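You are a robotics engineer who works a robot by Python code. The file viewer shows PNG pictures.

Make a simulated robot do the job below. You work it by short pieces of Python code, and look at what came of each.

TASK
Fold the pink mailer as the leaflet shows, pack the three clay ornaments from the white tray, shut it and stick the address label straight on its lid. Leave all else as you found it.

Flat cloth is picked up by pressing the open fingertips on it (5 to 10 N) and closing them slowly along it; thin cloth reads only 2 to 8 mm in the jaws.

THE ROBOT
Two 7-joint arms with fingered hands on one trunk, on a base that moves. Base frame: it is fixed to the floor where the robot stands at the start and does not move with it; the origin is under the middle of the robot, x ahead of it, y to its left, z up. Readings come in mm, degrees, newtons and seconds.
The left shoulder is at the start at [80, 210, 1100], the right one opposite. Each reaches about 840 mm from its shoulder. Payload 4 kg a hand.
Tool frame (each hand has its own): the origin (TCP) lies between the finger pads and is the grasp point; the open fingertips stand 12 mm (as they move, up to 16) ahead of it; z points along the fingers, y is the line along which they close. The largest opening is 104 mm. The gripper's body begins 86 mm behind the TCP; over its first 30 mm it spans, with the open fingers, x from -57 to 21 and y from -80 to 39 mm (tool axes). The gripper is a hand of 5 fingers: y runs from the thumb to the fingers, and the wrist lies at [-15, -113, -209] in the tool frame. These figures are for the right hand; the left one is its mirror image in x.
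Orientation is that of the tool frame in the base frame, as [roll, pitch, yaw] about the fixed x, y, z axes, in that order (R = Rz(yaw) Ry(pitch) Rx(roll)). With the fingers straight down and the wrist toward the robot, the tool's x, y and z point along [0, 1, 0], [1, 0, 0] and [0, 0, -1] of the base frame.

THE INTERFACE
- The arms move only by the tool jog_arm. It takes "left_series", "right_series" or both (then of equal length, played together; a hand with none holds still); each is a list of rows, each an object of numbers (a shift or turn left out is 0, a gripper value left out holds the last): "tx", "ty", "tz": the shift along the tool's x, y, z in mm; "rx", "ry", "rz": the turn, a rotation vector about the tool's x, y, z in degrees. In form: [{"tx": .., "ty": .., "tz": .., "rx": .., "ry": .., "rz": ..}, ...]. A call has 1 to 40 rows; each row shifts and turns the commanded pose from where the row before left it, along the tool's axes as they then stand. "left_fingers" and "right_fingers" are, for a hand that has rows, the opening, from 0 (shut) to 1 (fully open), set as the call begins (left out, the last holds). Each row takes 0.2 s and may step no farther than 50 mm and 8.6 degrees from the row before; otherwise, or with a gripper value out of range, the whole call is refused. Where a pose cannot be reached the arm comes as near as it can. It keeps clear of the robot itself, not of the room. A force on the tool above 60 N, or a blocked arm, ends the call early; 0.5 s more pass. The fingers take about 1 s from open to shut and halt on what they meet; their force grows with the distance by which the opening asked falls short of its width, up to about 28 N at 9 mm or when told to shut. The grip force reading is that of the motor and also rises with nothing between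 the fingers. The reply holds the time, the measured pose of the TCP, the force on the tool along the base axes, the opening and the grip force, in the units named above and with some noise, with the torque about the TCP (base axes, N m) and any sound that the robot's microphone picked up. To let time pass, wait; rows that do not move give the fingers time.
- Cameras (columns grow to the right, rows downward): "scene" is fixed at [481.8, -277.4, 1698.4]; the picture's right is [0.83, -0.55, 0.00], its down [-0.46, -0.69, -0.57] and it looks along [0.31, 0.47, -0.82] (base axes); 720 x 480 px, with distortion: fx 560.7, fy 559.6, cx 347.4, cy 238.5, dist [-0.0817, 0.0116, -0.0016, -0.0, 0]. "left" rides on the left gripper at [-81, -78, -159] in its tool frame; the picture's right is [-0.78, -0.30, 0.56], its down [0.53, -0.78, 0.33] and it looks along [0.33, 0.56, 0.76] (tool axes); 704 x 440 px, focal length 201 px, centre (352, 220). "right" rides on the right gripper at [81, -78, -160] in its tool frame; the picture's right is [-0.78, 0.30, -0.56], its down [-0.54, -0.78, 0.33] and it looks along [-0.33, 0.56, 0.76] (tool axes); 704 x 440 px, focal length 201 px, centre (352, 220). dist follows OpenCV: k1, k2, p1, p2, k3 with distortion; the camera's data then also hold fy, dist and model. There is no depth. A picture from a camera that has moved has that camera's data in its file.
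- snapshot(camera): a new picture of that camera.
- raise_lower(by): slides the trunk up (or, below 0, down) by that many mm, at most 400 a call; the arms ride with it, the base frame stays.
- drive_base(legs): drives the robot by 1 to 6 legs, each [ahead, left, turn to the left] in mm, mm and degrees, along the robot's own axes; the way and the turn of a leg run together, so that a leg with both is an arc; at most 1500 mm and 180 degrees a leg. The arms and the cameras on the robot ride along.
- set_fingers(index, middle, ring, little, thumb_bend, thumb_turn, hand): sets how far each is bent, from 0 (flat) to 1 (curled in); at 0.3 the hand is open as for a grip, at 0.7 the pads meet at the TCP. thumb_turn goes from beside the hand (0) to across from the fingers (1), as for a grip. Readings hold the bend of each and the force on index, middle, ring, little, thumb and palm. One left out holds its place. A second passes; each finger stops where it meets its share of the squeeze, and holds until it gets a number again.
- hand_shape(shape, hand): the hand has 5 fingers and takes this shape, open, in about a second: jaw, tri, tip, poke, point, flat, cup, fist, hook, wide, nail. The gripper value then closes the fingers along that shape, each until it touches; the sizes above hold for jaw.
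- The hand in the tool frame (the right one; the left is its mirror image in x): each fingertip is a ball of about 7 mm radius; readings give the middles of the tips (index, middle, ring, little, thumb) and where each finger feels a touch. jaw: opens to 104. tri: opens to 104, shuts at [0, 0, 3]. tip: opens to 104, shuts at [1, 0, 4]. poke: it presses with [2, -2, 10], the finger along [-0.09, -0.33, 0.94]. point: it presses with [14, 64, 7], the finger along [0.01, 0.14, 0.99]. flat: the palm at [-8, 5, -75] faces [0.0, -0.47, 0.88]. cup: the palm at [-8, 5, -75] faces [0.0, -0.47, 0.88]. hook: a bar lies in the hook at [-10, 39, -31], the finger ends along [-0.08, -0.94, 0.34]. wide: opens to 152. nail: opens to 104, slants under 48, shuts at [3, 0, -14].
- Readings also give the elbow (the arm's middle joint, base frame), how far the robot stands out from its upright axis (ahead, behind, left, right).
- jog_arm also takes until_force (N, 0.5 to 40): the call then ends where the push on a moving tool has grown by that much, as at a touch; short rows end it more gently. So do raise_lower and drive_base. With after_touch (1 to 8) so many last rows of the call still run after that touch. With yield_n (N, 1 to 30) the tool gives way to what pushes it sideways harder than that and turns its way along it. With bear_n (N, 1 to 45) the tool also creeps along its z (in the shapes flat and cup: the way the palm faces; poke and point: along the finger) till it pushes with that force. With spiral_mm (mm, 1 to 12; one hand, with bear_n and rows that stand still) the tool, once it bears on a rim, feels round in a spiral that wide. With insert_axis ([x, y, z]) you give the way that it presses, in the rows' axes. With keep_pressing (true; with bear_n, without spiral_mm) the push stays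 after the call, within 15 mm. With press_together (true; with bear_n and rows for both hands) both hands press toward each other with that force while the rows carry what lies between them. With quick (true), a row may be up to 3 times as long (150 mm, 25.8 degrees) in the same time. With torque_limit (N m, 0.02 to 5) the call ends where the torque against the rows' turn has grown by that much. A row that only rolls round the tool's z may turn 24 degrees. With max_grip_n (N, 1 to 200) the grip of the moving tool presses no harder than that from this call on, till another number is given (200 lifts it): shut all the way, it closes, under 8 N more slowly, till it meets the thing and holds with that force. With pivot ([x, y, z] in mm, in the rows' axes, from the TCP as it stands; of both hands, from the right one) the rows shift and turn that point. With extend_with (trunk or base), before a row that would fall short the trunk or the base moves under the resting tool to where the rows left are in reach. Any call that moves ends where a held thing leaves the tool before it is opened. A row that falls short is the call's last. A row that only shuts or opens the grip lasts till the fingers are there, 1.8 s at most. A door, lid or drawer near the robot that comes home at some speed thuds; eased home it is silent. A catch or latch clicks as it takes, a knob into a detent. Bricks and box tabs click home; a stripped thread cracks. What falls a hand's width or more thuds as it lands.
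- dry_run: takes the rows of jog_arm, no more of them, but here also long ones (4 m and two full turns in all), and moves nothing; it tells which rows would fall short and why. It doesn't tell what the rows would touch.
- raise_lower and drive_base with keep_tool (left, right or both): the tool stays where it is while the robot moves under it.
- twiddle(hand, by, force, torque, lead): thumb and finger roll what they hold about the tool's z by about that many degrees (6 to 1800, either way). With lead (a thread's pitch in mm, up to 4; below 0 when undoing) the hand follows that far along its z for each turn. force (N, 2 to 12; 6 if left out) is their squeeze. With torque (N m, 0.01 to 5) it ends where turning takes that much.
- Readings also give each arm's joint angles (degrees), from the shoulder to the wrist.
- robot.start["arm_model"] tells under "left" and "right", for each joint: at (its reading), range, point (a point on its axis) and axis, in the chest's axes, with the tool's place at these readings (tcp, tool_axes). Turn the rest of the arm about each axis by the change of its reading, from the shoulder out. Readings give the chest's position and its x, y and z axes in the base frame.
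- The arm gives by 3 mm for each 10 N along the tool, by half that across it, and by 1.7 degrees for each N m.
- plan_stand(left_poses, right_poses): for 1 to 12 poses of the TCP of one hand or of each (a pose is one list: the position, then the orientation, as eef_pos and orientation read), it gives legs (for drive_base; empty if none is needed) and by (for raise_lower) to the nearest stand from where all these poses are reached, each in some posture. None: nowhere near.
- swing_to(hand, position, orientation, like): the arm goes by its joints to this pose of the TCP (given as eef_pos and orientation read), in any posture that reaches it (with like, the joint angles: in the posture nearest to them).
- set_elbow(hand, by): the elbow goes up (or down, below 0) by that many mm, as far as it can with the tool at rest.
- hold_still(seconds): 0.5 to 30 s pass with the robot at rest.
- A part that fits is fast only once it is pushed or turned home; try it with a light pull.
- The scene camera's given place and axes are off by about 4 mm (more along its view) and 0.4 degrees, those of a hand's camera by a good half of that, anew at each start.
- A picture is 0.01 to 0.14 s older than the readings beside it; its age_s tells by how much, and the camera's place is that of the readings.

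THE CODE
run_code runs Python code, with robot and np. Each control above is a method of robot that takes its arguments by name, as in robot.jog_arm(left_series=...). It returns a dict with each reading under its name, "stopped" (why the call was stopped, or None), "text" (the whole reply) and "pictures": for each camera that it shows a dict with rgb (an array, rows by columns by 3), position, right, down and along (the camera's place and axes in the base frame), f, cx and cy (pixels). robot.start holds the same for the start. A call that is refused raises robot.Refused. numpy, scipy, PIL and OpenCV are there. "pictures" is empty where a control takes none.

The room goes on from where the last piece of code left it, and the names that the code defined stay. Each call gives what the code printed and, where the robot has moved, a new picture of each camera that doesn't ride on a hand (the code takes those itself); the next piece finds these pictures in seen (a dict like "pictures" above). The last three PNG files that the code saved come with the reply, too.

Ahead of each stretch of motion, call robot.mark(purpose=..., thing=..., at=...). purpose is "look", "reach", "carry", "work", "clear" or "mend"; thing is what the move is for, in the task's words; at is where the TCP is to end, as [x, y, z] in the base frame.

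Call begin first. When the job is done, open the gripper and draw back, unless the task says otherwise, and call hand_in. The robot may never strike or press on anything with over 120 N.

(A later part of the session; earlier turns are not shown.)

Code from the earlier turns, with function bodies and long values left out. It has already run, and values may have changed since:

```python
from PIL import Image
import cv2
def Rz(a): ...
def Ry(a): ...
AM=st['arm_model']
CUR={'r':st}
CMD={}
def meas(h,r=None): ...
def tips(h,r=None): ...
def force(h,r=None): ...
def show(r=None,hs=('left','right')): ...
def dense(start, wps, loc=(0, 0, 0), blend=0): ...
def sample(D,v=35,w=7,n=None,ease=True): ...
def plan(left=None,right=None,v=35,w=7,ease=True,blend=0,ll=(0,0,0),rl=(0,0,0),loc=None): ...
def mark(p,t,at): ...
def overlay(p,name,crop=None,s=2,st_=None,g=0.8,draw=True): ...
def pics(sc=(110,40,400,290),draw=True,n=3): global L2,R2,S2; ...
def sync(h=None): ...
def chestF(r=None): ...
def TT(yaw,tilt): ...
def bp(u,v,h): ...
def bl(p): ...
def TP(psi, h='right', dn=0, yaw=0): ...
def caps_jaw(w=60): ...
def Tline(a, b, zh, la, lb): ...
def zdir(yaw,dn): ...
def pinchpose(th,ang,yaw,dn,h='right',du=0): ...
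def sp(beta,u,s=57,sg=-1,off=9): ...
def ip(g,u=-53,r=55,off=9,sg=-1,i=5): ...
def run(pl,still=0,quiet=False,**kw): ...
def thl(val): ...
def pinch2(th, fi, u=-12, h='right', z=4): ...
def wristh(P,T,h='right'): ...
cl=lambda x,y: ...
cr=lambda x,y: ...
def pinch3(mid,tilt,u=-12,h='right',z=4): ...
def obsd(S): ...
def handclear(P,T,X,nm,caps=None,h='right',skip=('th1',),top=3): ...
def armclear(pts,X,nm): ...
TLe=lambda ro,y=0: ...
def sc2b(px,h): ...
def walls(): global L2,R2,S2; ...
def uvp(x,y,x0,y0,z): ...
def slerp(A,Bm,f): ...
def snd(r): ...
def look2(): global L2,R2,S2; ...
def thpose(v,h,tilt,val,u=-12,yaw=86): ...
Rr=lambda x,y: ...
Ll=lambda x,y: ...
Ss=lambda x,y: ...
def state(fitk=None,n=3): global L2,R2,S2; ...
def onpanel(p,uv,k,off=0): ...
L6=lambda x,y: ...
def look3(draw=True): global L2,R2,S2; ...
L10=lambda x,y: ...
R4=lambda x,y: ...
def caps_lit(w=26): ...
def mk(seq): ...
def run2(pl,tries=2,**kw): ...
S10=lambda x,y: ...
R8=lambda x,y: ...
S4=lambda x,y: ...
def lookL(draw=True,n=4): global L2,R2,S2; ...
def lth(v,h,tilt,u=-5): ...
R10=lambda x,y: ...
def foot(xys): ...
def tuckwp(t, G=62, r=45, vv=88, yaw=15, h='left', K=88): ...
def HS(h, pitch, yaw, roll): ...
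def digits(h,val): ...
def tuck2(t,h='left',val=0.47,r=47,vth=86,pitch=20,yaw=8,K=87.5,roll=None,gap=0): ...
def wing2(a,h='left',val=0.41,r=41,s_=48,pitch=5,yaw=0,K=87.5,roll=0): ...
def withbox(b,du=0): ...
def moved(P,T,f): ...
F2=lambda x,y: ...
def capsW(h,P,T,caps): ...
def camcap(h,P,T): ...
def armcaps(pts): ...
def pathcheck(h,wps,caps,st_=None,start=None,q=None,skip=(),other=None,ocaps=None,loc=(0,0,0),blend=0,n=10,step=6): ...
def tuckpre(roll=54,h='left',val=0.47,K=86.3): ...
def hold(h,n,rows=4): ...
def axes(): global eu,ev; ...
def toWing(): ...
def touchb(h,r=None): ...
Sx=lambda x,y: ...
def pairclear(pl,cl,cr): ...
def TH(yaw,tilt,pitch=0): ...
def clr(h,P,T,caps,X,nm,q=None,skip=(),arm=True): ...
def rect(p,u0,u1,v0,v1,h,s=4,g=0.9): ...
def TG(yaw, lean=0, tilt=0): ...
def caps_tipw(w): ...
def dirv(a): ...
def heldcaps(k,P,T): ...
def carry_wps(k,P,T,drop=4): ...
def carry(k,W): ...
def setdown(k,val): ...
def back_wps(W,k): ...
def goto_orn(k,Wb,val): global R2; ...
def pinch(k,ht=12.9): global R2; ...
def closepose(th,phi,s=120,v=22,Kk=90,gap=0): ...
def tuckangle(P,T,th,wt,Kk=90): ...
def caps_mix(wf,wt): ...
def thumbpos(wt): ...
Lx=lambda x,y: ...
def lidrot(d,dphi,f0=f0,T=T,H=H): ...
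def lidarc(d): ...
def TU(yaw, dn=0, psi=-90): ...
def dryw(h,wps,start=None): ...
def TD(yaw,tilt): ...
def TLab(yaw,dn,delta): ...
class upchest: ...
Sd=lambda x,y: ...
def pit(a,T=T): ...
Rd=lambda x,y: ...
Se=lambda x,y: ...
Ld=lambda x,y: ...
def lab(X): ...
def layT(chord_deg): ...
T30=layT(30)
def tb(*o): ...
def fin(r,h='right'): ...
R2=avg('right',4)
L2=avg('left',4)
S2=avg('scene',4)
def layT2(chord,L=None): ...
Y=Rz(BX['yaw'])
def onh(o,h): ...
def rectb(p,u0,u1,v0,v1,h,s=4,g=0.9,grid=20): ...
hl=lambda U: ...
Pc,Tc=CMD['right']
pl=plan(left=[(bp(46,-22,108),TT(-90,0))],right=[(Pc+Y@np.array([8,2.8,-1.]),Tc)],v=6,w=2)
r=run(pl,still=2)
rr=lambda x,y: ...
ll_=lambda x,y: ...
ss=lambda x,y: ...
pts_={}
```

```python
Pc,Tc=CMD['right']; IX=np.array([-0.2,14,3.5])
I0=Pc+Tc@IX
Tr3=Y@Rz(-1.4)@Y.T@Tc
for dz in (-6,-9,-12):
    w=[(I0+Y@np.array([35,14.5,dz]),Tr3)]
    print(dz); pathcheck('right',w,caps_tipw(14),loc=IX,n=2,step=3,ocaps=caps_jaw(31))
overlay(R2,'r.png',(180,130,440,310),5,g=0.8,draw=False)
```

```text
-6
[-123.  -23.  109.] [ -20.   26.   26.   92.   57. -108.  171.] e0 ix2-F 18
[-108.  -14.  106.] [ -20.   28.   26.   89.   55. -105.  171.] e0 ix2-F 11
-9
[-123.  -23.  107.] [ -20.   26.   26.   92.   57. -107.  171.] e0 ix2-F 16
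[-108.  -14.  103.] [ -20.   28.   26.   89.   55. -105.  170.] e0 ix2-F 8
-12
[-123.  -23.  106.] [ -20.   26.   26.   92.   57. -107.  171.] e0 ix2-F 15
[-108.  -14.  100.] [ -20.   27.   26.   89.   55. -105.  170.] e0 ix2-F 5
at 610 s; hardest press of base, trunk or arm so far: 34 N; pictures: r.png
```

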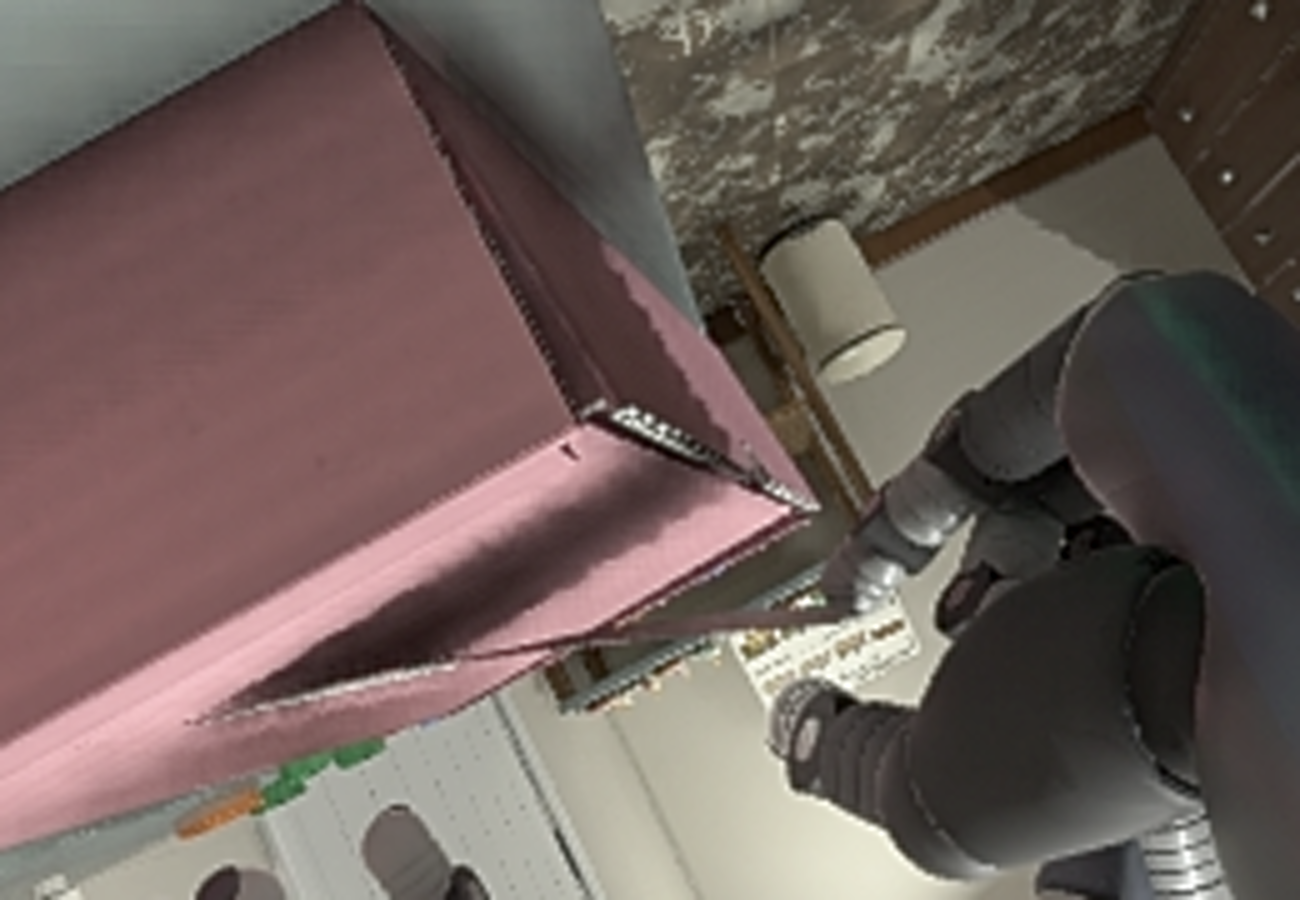

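```python
w=[(I0+Y@np.array([28,12,-2]),Tr3),(I0+Y@np.array([34,14.5,-10]),Tr3)]
pl=plan(right=w,v=6,w=2,loc=IX,blend=6); print(len(pl['right']))
mark('mend','address label',pl['right'][-1][0])
r=run(pl,still=2); fin(r)
pics(draw=False,n=3)
overlay(S2,'s.png',(140,115,280,215),8,g=1.3,draw=False)
Image.fromarray(rectb(L2,-99,90,-125,125,hl,s=5)).save('l.png')
overlay(R2,'r.png',(150,150,400,305),5,g=0.9,draw=False)
print('tips',bl(tips('right'))[0])
```

```text
8
t 612.6 stopped: None | base [123.4, 329.2, 13.0] chest z 1159.7
  TEXT ['right_touch: [[-3.9, 10.5, 5.0], -, -, -, -]', "right joints allow a turn about the tool's z of: [10.0, -140.0]", 'hardest press of base, trunk or arm so far: 34 N']
  right P [-110.84  -14.4   100.6 ] cmd-P [1.94 0.47 1.65] dang 0.2 F [-0.52  0.43  0.5 ] w 14.7 ff [0.5, 0.1, 0.0, 0.0, 0.0, 0.0] 
     q [-19.1, 26.5, 24.6, 90.0, 56.3, -105.0, 170.7] idx [-118.57   -5.61   92.22] thumb [-99.06 -18.38 109.35]
None 612.6 [[-0.5, 13.9, 3.7], [0.2, -15.0, 2.5]] [-3.9, 10.5, 5.0] None [0.64, 0.93, 0.95, 0.96, 0.64, 1.0] 0.1 [0.5, 0.1, 0.0, 0.0, 0.0, 0.0]
tips [-54.5  -19.21  92.22]
at 613 s; hardest press of base, trunk or arm so far: 34 N; pictures: scene, s.png, l.png, r.png
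```

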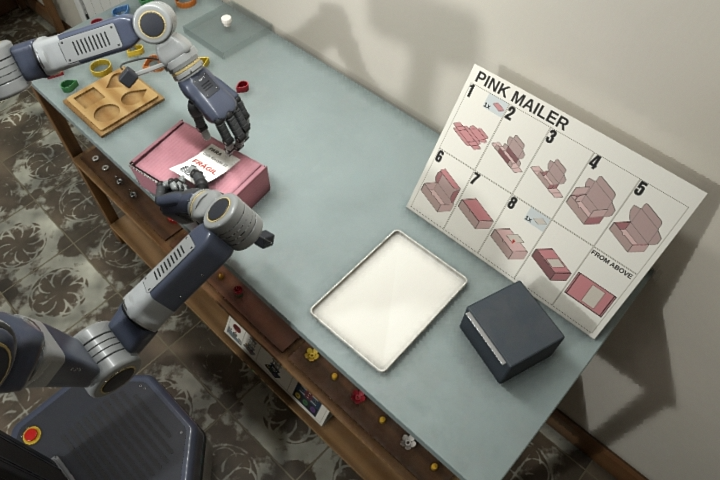

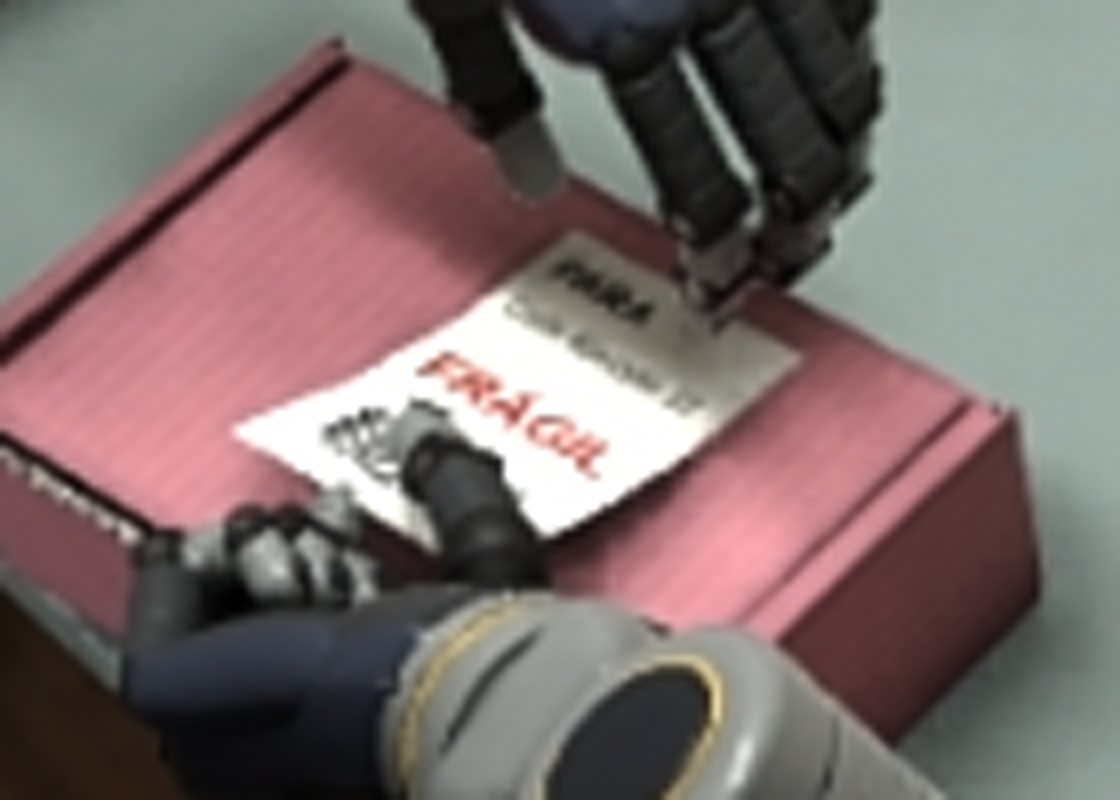

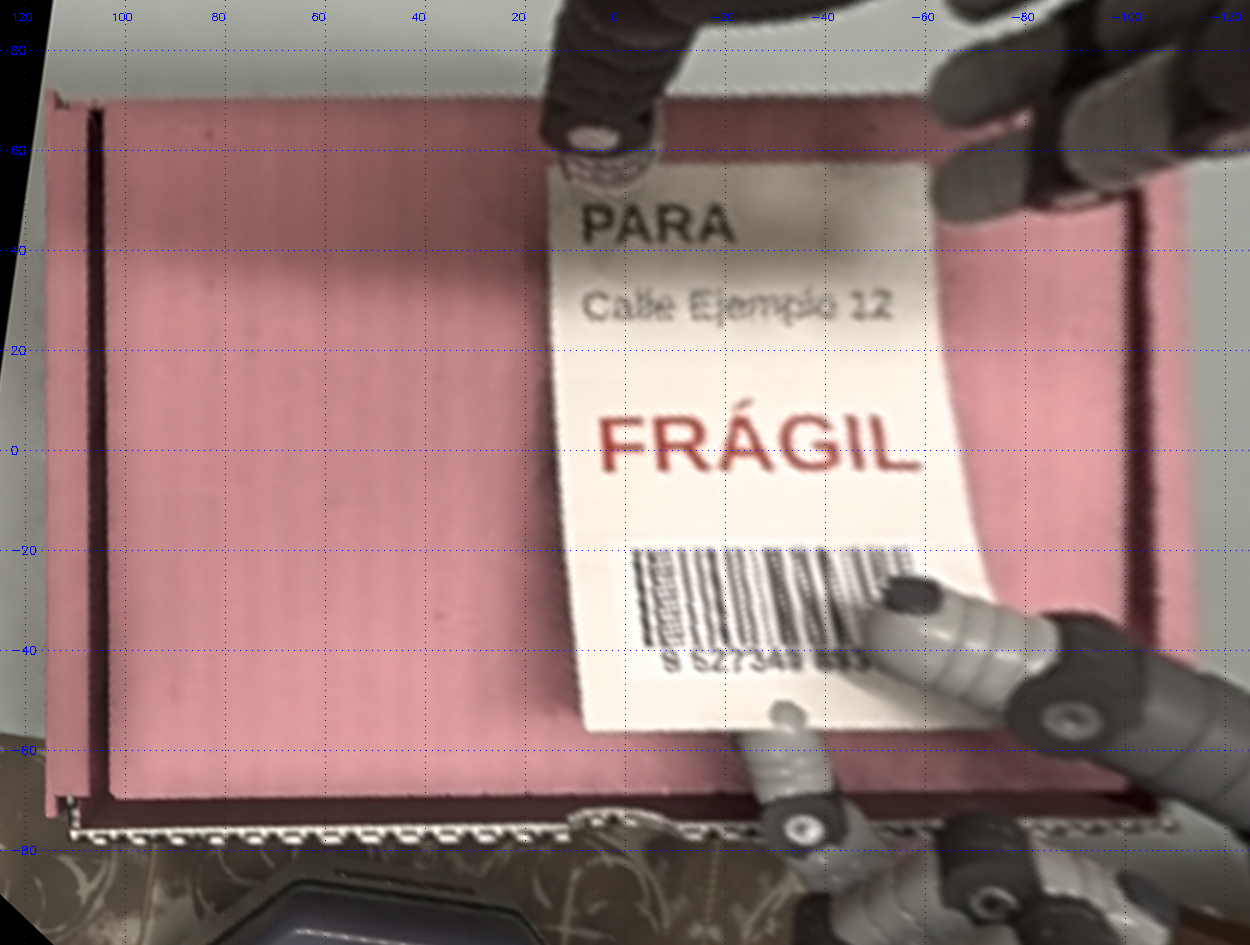

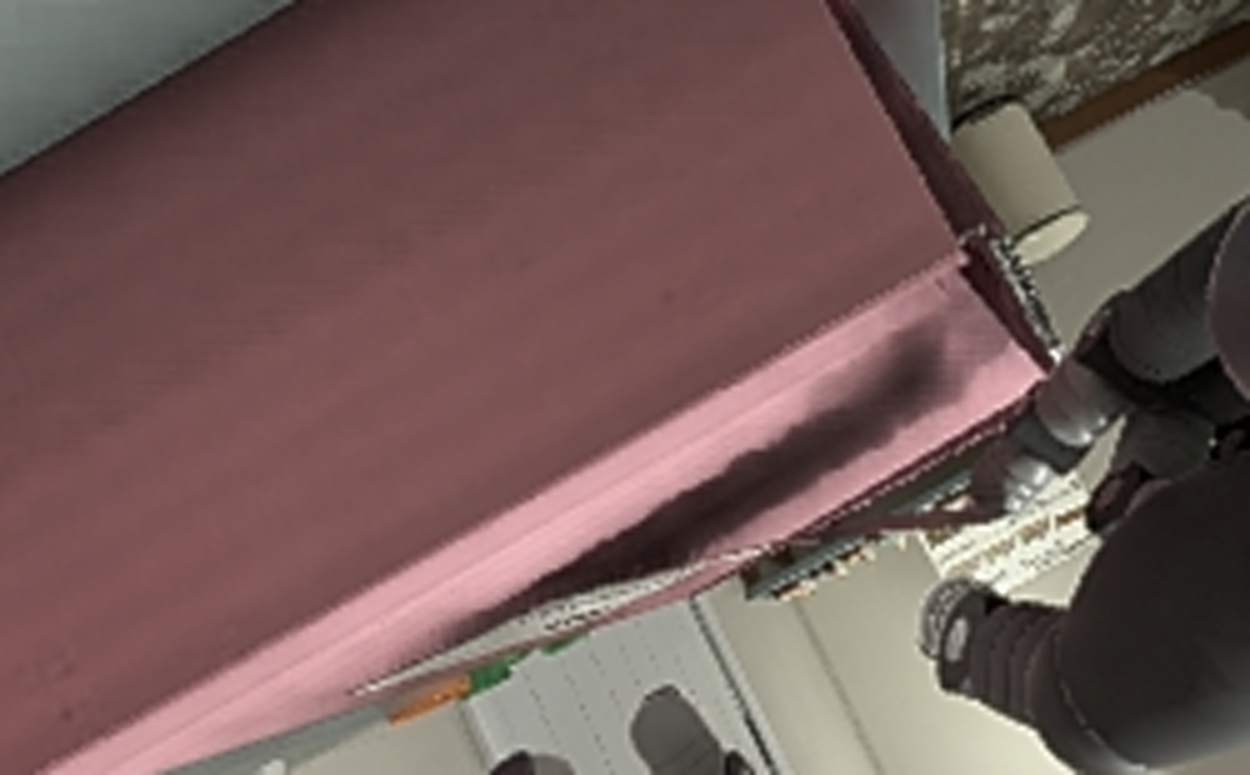

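```python
TL2=TT(-90,-0.3)
mark('work','address label',bp(41,-22,82))
pl=plan(left=[(bp(41,-22,88),TL2)],v=7,w=2)
r=run(pl,quiet=True)
pl=plan(left=[(bp(41,-22,79),TL2)],v=2.5,w=2,ease=False)
r=run(pl,until_force=5,quiet=True)
r=hold('left',22,rows=9)
show(r,['left','right']); fin(r); print(bl(tips('left')),r['left_touch']); print(r['text'][-300:])
pics(draw=False,n=3)
overlay(S2,'s.png',(140,115,280,215),8,g=1.3,draw=False)
Image.fromarray(rectb(L2,-99,90,-125,125,hl,s=5)).save('l.png')
overlay(R2,'r.png',(150,150,400,305),5,g=0.9,draw=False)
```

```text
!! stopped: stopped in row 4 (left hand): the force on the tool changed by as much as was asked; the commanded pose now lies on the row's line, as far along as the tool got
hold left [-1.35  3.08 21.1 ] None
t 617.5 stopped: None | base [123.4, 329.2, 13.0] chest z 1160.0
  TEXT ['left_still pressing with: 22', 'left_touch: [[-9.0, 31.8, 12.2], [12.8, 28.4, 11.3], -, -, [-3.4, -35.0, 12.0]]', "left joints allow a turn about the tool's z of: [40.0, -180.0]", 'hardest press of base, trunk or arm so far: 34 N']
  left P [-22.85   6.42  82.3 ] cmd-P [ 0.53 -1.23 -6.33] dang 0.0 F [-1.35  3.08 21.1 ] w 46.0 ff [10.0, 8.6, 0.0, 0.1, 2.3, 0.0] 
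     q [18.3, 73.1, -68.5, 56.0, 91.8, -73.0, -51.3] idx [-24.42 -24.17  78.48] thumb [-27.26  36.7   78.8 ]
  right P [-111.42  -14.68  101.  ] cmd-P [2.52 0.75 1.25] dang 0.2 F [-0.82 -0.02  0.4 ] w 13.3 ff [0.1, 0.1, 0.0, 0.0, 0.0, 0.0] 
     q [-19.0, 26.6, 24.5, 89.6, 56.2, -104.9, 170.5] idx [-118.01   -5.23   91.28] thumb [-99.64 -18.65 109.76]
Traceback (most recent call last):
  File "code320", line 8, in <module>
    show(r,['left','right']); fin(r); print(bl(tips('left')),r['left_touch']); print(r['text'][-300:])
                              ~~~^^^
  File "code296", line 1, in fin
    def fin(r,h='right'): print(r['stopped'],r['t'],np.array(r[h+'_fingertips'])[[0,4]].tolist(),r[h+'_touch'][0],r[h+'_touch'][4],r[h+'_bend'],r[h+'_finger_force'],r[h+'_finger forces'])
                                                                                                 ~^^^^^^^^^^^^
KeyError: 'right_touch'
at 617 s; hardest press of base, trunk or arm so far: 34 N; pictures: scene
```

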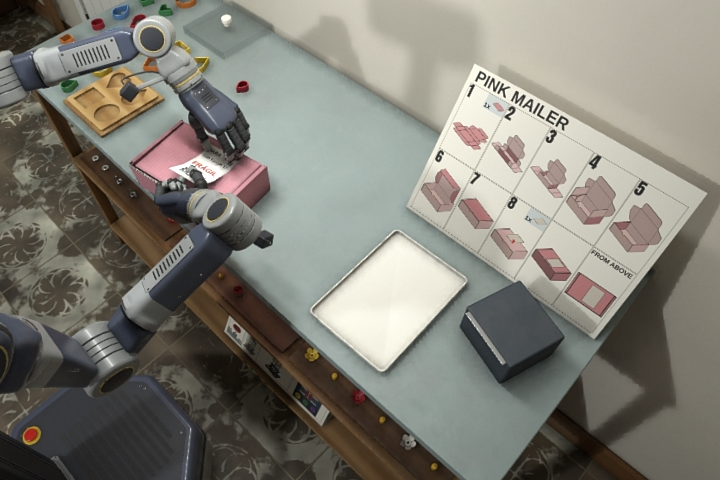

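```python
def fin(r,h='right'): print(r['stopped'],r['t'],np.array(r[h+'_fingertips'])[[0,4]].tolist(),r.get(h+'_touch'),r[h+'_finger forces'],force(h))
fin(r); print(bl(tips('left')))
pics(draw=False,n=3)
overlay(L2,'s.png',(380,110,520,230),9,g=1.2,draw=False)
Image.fromarray(rectb(L2,-99,90,-125,125,hl,s=5)).save('l.png')
overlay(R2,'r.png',(200,190,400,305),6,g=0.9,draw=False)
```

```text
None 617.5 [[0.8, 14.2, 5.0], [0.2, -15.0, 2.5]] None [0.1, 0.1, 0.0, 0.0, 0.0, 0.0] [-0.82 -0.02  0.4 ]
[[ 36.   -51.11  78.48]
 [ 54.59 -50.27  79.44]
 [ 69.39 -51.66  82.19]
 [ 85.17 -53.94  94.35]
 [ 41.94   9.53  78.8 ]]
at 617 s; hardest press of base, trunk or arm so far: 34 N; pictures: s.png, l.png, r.png
```

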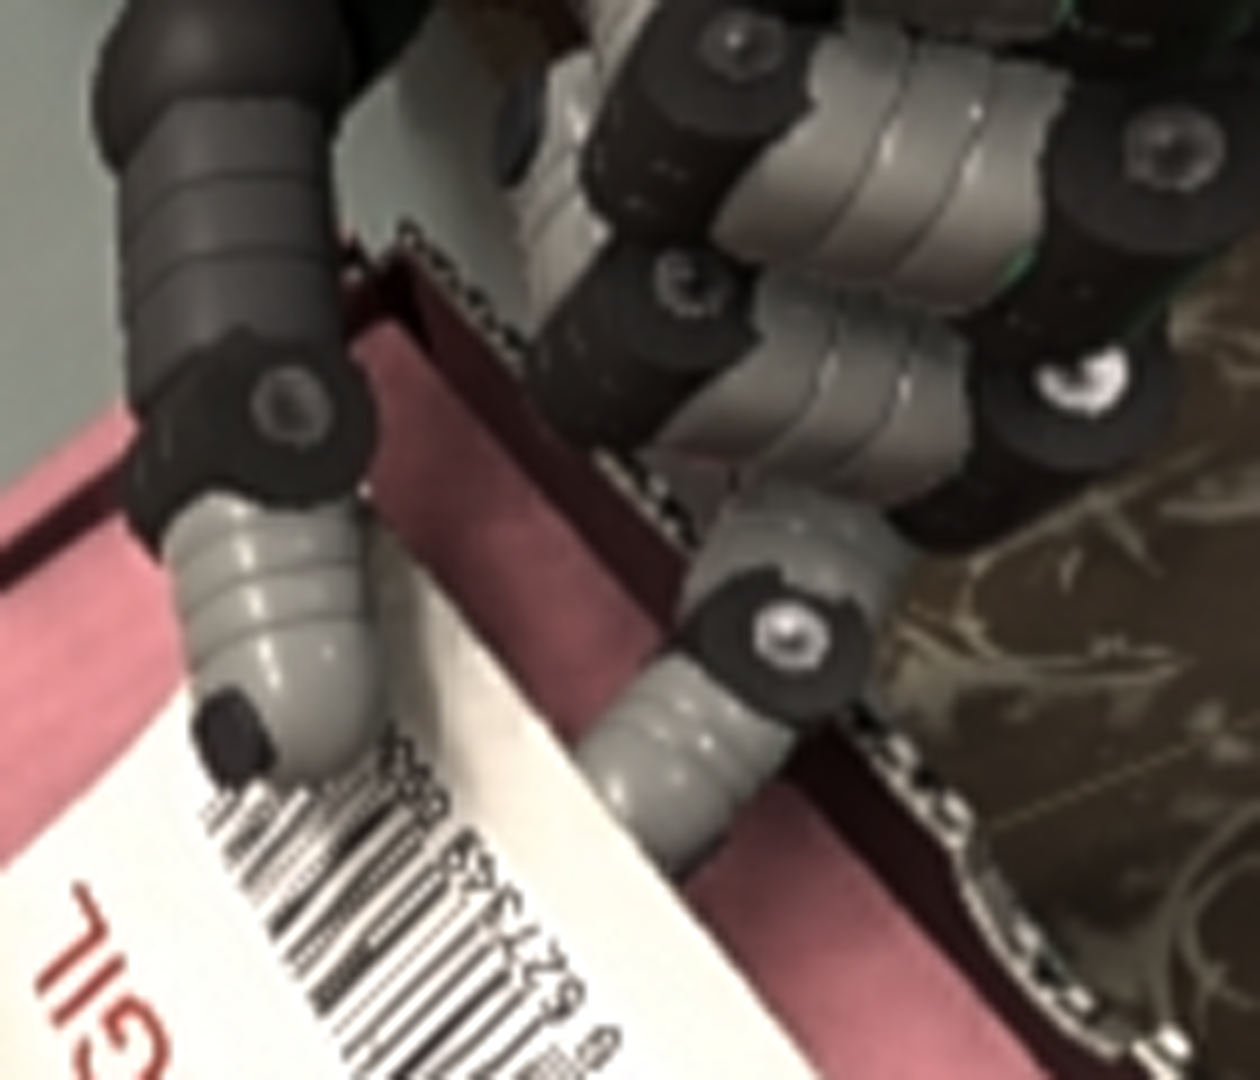

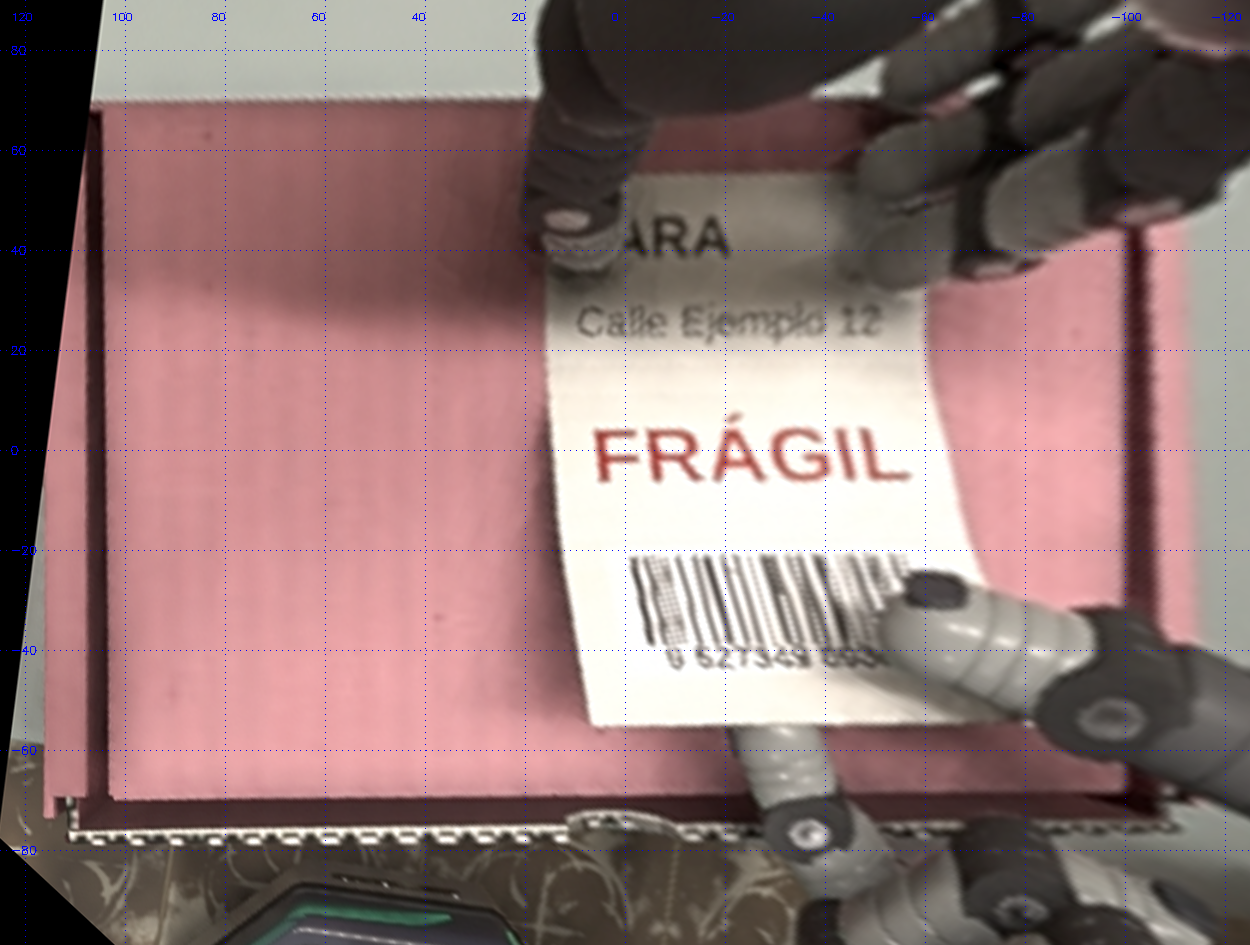

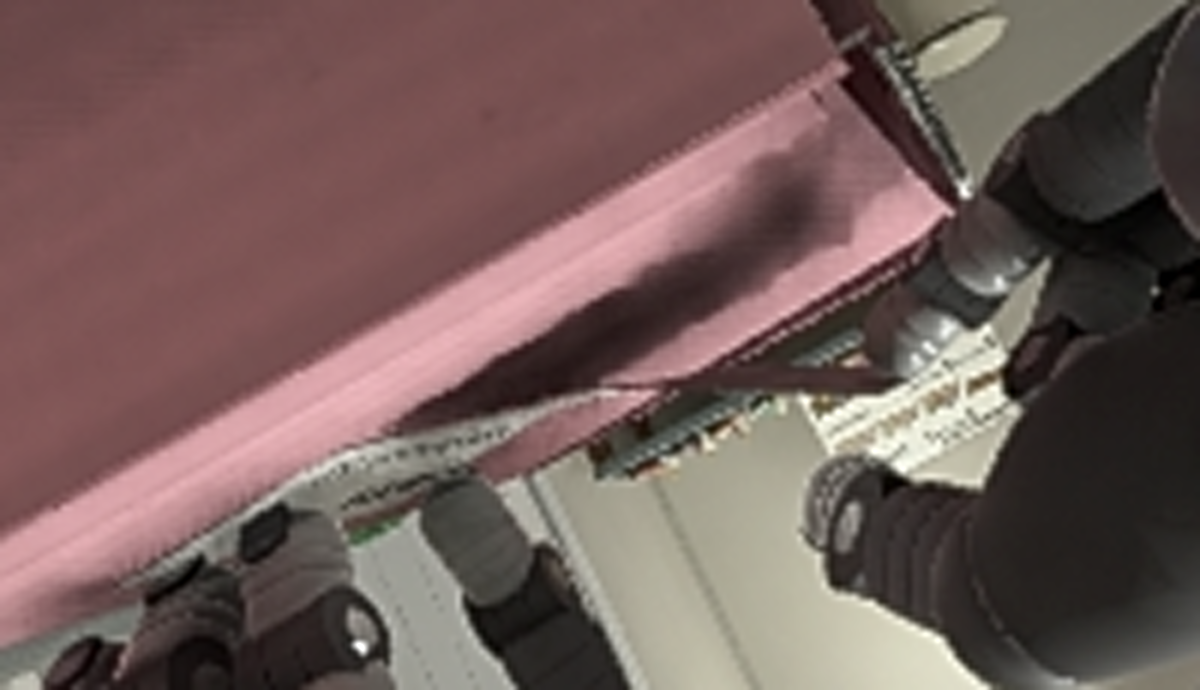

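```python
Pc,Tc=CMD['right']
pl=plan(right=[(Pc+Y@np.array([-13,0,0.5]),Tc)],v=4,w=2)
mark('clear','address label',pl['right'][-1][0])
r=run(pl,still=1); fin(r)
pics(draw=False,n=3)
overlay(S2,'s.png',(140,115,280,215),8,g=1.3,draw=False)
Image.fromarray(rectb(L2,-99,90,-125,125,hl,s=5)).save('l.png')
overlay(R2,'r.png',(180,170,400,305),6,g=0.9,draw=False)
```

```text
t 619.8 stopped: None | base [123.4, 329.2, 13.0] chest z 1159.9
  TEXT ['left_still pressing with: 22', 'left_touch: [[-10.4, 32.9, 12.3], [11.6, 28.0, 10.9], -, -, [-4.3, -36.3, 11.6]]', "right joints allow a turn about the tool's z of: [10.0, -140.0]", 'hardest press of base, trunk or arm so far: 34 N']
  right P [-122.52  -17.49  101.3 ] cmd-P [0.75 1.69 1.45] dang 0.2 F [-0.13 -0.59  0.2 ] w 13.3 ff [0.0, 0.1, 0.0, 0.0, 0.1, 0.0] 
     q [-19.3, 24.8, 24.9, 92.0, 57.0, -105.4, 171.1] idx [-129.11   -8.04   91.58] thumb [-110.74  -21.46  110.06]
None 619.8 [[0.8, 14.2, 5.0], [0.2, -15.0, 2.5]] None [0.0, 0.1, 0.0, 0.0, 0.1, 0.0] [-0.13 -0.59  0.2 ]
at 620 s; hardest press of base, trunk or arm so far: 34 N; pictures: scene, s.png, l.png, r.png
```

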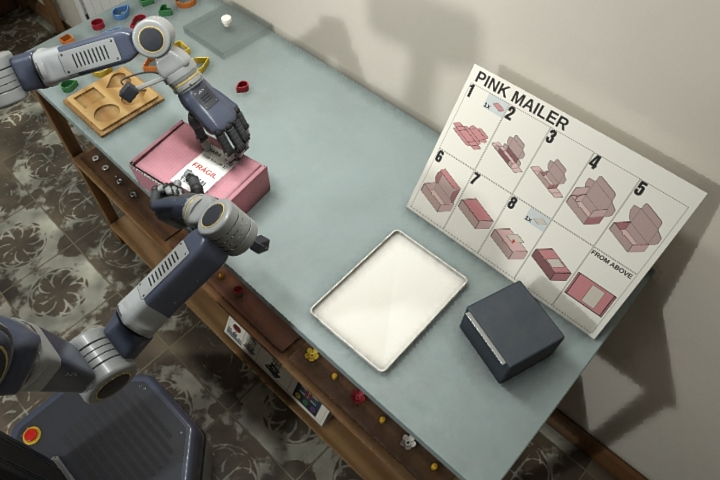

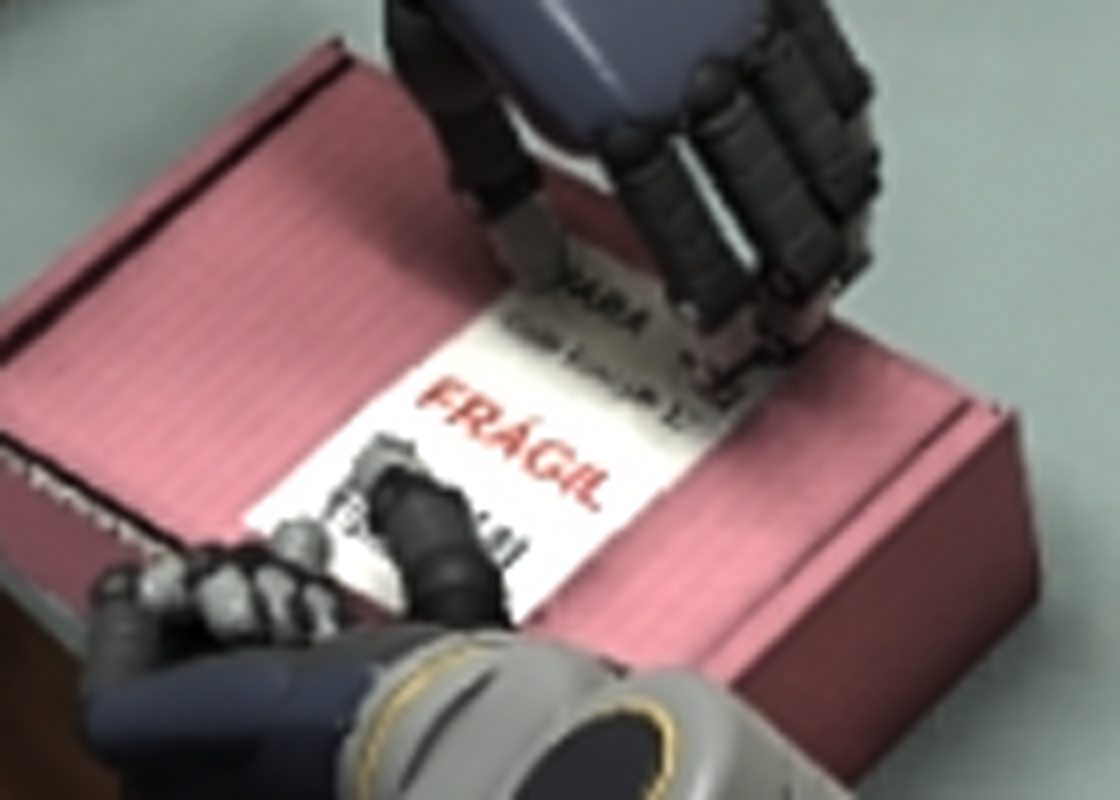

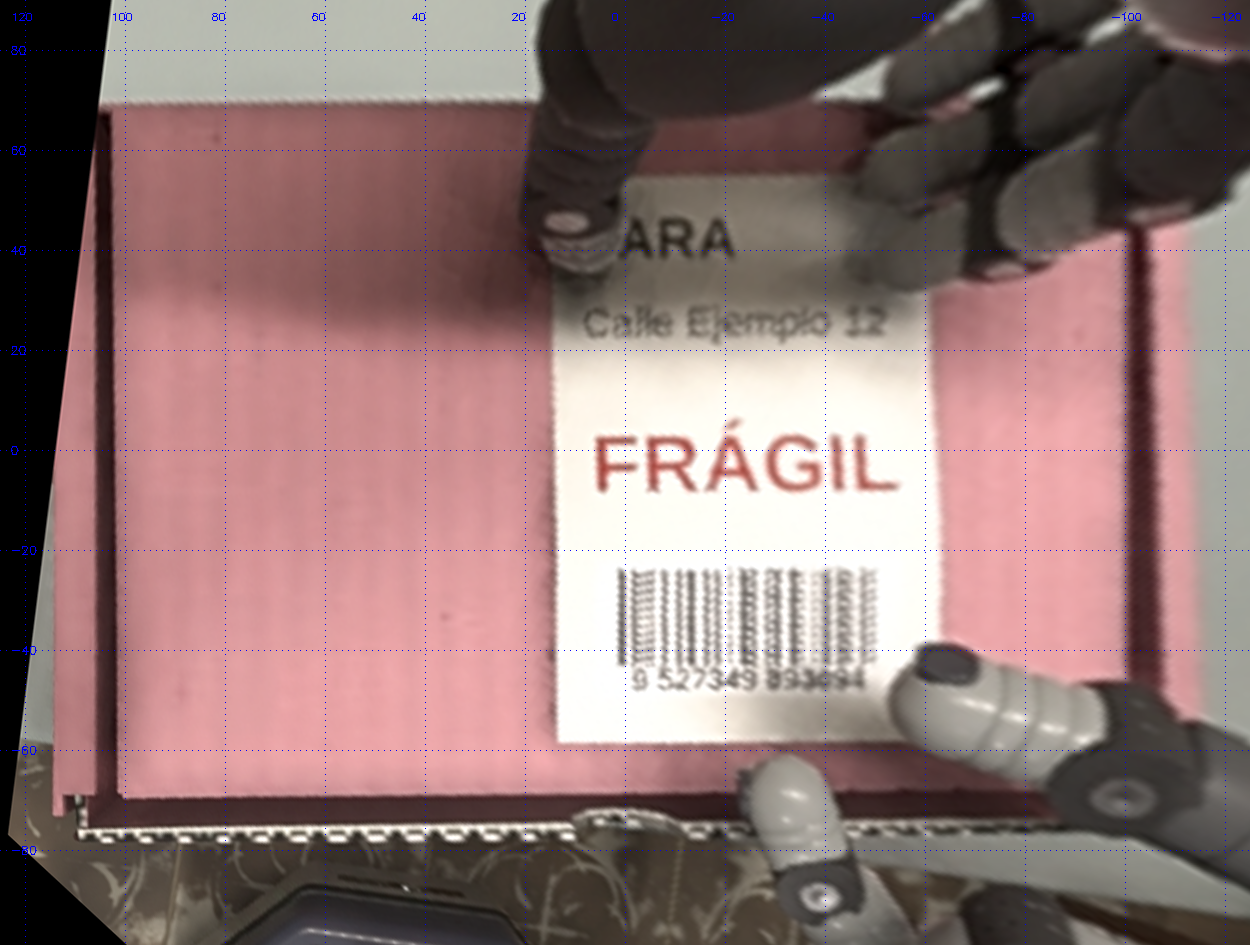

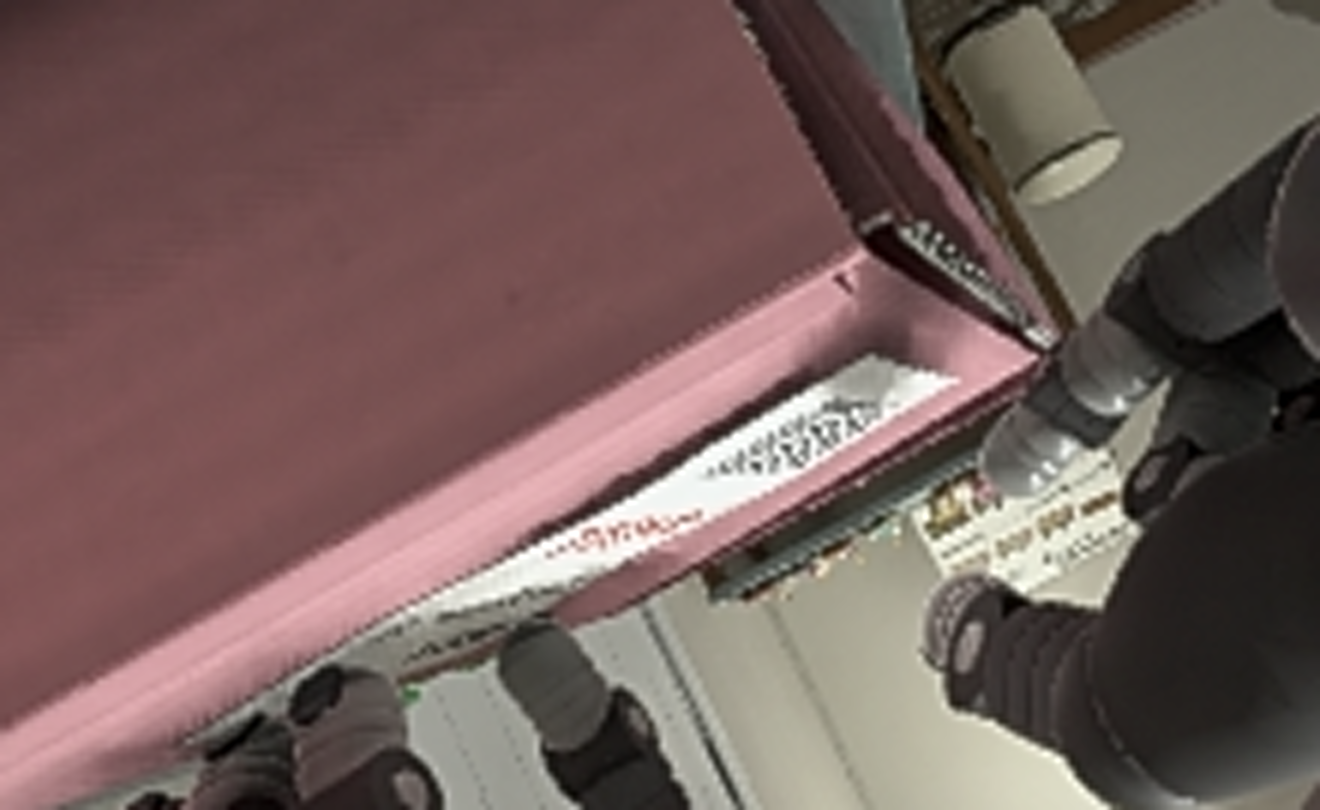

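```python
Pc,Tc=CMD['right']
TRend=Rz(35)@Ry(0)@slerp(Tc,T30,1.0)
wr=[(Pc+Y@np.array([-25,-25,22.]),slerp(Tc,T30,0.15)),(np.array([-170,-200,175.]),slerp(Tc,T30,0.9))]
pathcheck('right',wr,caps_tipw(14),n=5,step=5,blend=20,ocaps=caps_jaw(31))
dryw('right',wr)
TL3=TT(-90,0.35)
pathcheck('left',[(bp(18,-23,90),TL3),(bp(-47,-23,88),TL3)],caps_jaw(31),n=4,step=5,other=wr[-1],ocaps=caps_tipw(14))
```

```text
[-122.  -16.  103.] [ -20.   25.   25.   91.   57. -105.  171.] e0 ix2-F 11
[-142.  -48.  125.] [ -21.   26.   30.  101.   53. -114.  172.] e11 ix1-F 39
[-151.  -89.  139.] [  -2.   25.   13.  106.   57. -115.  172.] e20 ix1-F 56
[-158. -131.  153.] [  20.   28.   -8.  110.   62. -115.  172.] e21 ix1-oR 76
[-165. -169.  165.] [  37.   32.  -22.  113.   68. -115.  172.] e21 ix1-oR 104
right hand would fall short: row 14, 18, 24 (row 14: joint 6, 7 at its end (1 is at the shoulder); short by 6.0 mm and 1.0 degrees; another posture of the arm reaches the last pose; with extend_with the robot looks for a place from which the rows are in reach)
right fingertips at the last pose, as now bent (base frame): [[592.0, 257.0, 980.0], [568.0, 220.0, 1014.0], [554.0, 222.0, 1025.0], [543.0, 222.0, 1032.0], [604.0, 257.0, 1007.0]]
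[-26.   4.  78.] [ 18.  72. -69.  56.  92. -73. -52.] e0 ix1-lid -7
[-67.  -2.  89.] [ 23.  71. -70.  69.  90. -73. -44.] e0 mi1-lid 4
[-91.  -5.  89.] [ 26.  69. -72.  76.  88. -72. -39.] e0 mi1-lid 4
[-111.   -8.   88.] [ 28.  68. -73.  81.  87. -72. -36.] e0 th1-lid 3
at 620 s; hardest press of base, trunk or arm so far: 34 N; pictures: scene
```

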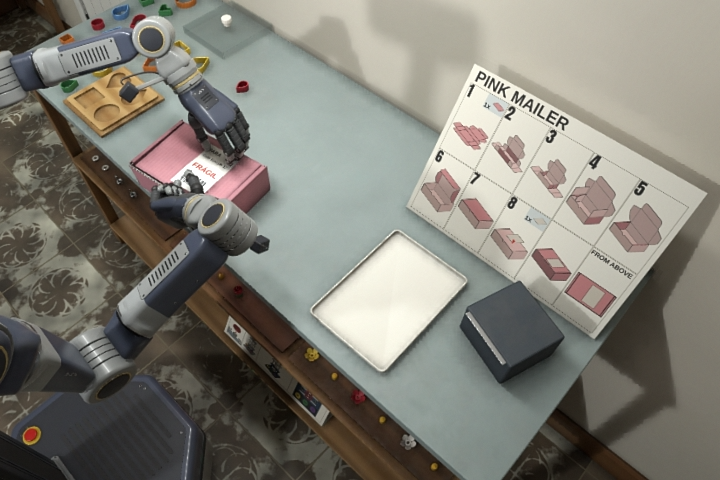

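```python
def fkB(h,q):
    m=AM[h]; R=np.eye(3); t=np.zeros(3)
    for i in range(7):
        p=np.array(m['point'][i]); a=np.array(m['axis'][i]); a=a/np.linalg.norm(a)
        Ri=cv2.Rodrigues(a*np.radians(q[i]-m['at'][i]))[0]; t=R@(p-Ri@p)+t; R=R@Ri
    c,Rch=chestF(); return Rch@(R@np.array(m['tcp'])+t)+c, Rch@R@np.array(m['tool_axes']).T
q0=np.array(CUR['r']['right_joint angles']); print(q0,fkB('right',q0)[0],meas('right')[0])
for q1 in ([10,32,5,105,55,-90,130],[15,35,0,110,50,-95,120],[20,38,-5,112,55,-85,110]):
    print(q1)
    for s in (0.1,0.25,0.5,0.75,1):
        P,T=fkB('right',q0+(np.array(q1)-q0)*s); print('  ',P.round(0),T[:,2].round(2),T[:,1].round(2))
```

```text
[ -19.3   24.8   24.9   92.    57.  -105.4  171.1] [-123.96  -18.91  102.47] [-122.52  -17.49  101.3 ]
[10, 32, 5, 105, 55, -90, 130]
   [-111.  -30.  118.] [ 0.58  0.82 -0.03] [-0.6   0.4  -0.69]
   [-93. -48. 142.] [0.59 0.8  0.05] [-0.47  0.4  -0.79]
   [-71. -79. 183.] [0.59 0.79 0.16] [-0.21  0.35 -0.91]
   [ -58. -111.  222.] [0.57 0.79 0.24] [ 0.05  0.25 -0.97]
   [ -52. -142.  260.] [0.53 0.8  0.27] [ 0.31  0.12 -0.94]
[15, 35, 0, 110, 50, -95, 120]
   [-111.  -32.  121.] [ 0.57  0.82 -0.03] [-0.59  0.39 -0.71]
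   [-94. -52. 149.] [0.57 0.82 0.05] [-0.43  0.35 -0.83]
   [-76. -87. 194.] [0.55 0.82 0.14] [-0.12  0.24 -0.96]
   [ -68. -122.  235.] [0.51 0.85 0.16] [ 0.19  0.07 -0.98]
   [ -69. -154.  271.] [0.48 0.87 0.12] [ 0.46 -0.13 -0.88]
[20, 38, -5, 112, 55, -85, 110]
   [-107.  -32.  128.] [0.57 0.82 0.  ] [-0.56  0.39 -0.73]
   [-86. -53. 167.] [0.57 0.81 0.11] [-0.35  0.37 -0.86]
   [-66. -89. 231.] [0.52 0.82 0.24] [ 0.05  0.25 -0.97]
   [ -63. -123.  288.] [0.44 0.86 0.27] [ 0.43  0.06 -0.9 ]
   [ -72. -151.  335.] [0.38 0.9  0.2 ] [ 0.72 -0.16 -0.68]
at 620 s; hardest press of base, trunk or arm so far: 34 N; pictures: none, as the robot has not moved
```

```python
Te=Rz(-22)@fkB('right',[15,35,0,110,50,-95,120])[1]
wr=[(Pc+Y@np.array([-10,-30,26.]),slerp(Tc,Te,0.2)),(np.array([-150,-235,205.]),Te)]
pathcheck('right',wr,caps_tipw(30),n=6,step=4,blend=20,ocaps=caps_jaw(31))
dryw('right',wr)
```

```text
[-122.  -16.  103.] [ -20.   25.   25.   91.   57. -105.  171.] e0 ix1-F 6
[-127.  -44.  125.] [ -18.   23.   23.  103.   50. -106.  167.] e0 ix1-F 23
[-132.  -82.  143.] [ -15.   21.   22.  112.   45. -107.  160.] e0 ix2-F 37
[-136. -122.  159.] [ -11.   18.   22.  120.   40. -106.  151.] e0 ix1-oR 54
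[-141. -163.  176.] [  -8.   14.   24.  127.   38. -102.  140.] e0 ix1-oR 87
[-146. -203.  192.] [ -4.  10.  26. 131.  38. -95. 128.] e0 ix1-oR 131
every row is in reach
right fingertips at the last pose, as now bent (base frame): [[633.0, 225.0, 1013.0], [587.0, 193.0, 1019.0], [570.0, 197.0, 1014.0], [558.0, 198.0, 1009.0], [619.0, 230.0, 1039.0]]
at 620 s; hardest press of base, trunk or arm so far: 34 N; pictures: scene
```

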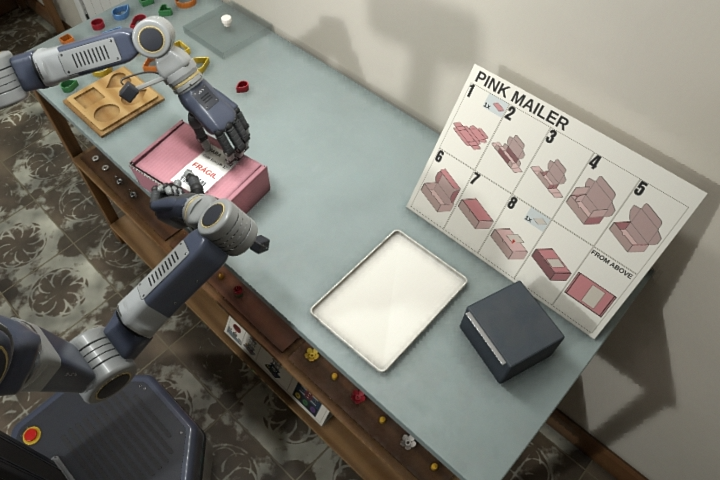

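```python
sync('left'); Pl,Tl=CMD['left']; print(bl(Pl),force('left'))
lw=[(Pl+[0,0,15],TL3),(bp(18,-23,89),TL3)]
pl=plan(left=lw,right=wr,v=30,w=7,blend=20)
pl['left']=sample(dense(CMD['left'],lw,(0,0,0),4),30,7,len(pl['right']),True)
mark('work','address label',bp(18,-23,82))
r=run(pl,right_fingers=0.45)
sync('left')
r=hold('left',24,rows=12)
print(r['t'],r['left_finger forces'],bl(tips('left'))[[0,1,4]],bl(meas('left')[0]))
pics(draw=False,n=3)
overlay(S2,'s.png',(120,110,280,240),7,g=1.3,draw=False)
Image.fromarray(rectb(L2,-99,90,-125,125,hl,s=5)).save('l.png')
```

```text
[ 42.44 -23.21  75.96] [-2.93  5.59 20.8 ]
t 623.5 stopped: None | base [123.4, 329.2, 13.0] chest z 1159.8
  TEXT ["left joints allow a turn about the tool's z of: [60.0, -190.0]", "right joints allow a turn about the tool's z of: [60.0, -360.0]", 'hardest press of base, trunk or arm so far: 34 N']
  left P [-48.13   2.12  83.8 ] cmd-P [ 1.85 -1.05  5.2 ] dang 1.6 F [-0.17  1.06  1.2 ] w 48.1 ff [0.0, 0.2, 0.1, 0.0, 0.0, 0.1] 
     q [20.7, 71.8, -69.0, 62.9, 90.3, -74.3, -46.8] idx [-49.99 -28.96  78.95] thumb [-52.96  34.1   81.17]
  right P [-151.06 -237.43  204.8 ] cmd-P [1.06 2.43 0.2 ] dang 0.4 F [-0.09  0.94  0.6 ] w 45.2 ff [0.0, 0.0, 0.0, 0.0, 0.0, 0.1] 
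     q [0.2, 5.1, 29.5, 133.8, 42.4, -88.4, 116.9] idx [-136.9  -243.58  178.17] thumb [-160.51 -226.93  231.81]
hold left [-0.64  1.68 23.5 ] None
626.4 [1.6, 15.0, 0.0, 0.1, 7.2, 0.0] [[ 10.58 -52.14  77.75]
 [ 27.18 -51.39  77.95]
 [ 16.16   9.14  79.06]] [ 16.67 -22.47  82.1 ]
at 626 s; hardest press of base, trunk or arm so far: 34 N; pictures: scene, r.png, s.png, l.png
```

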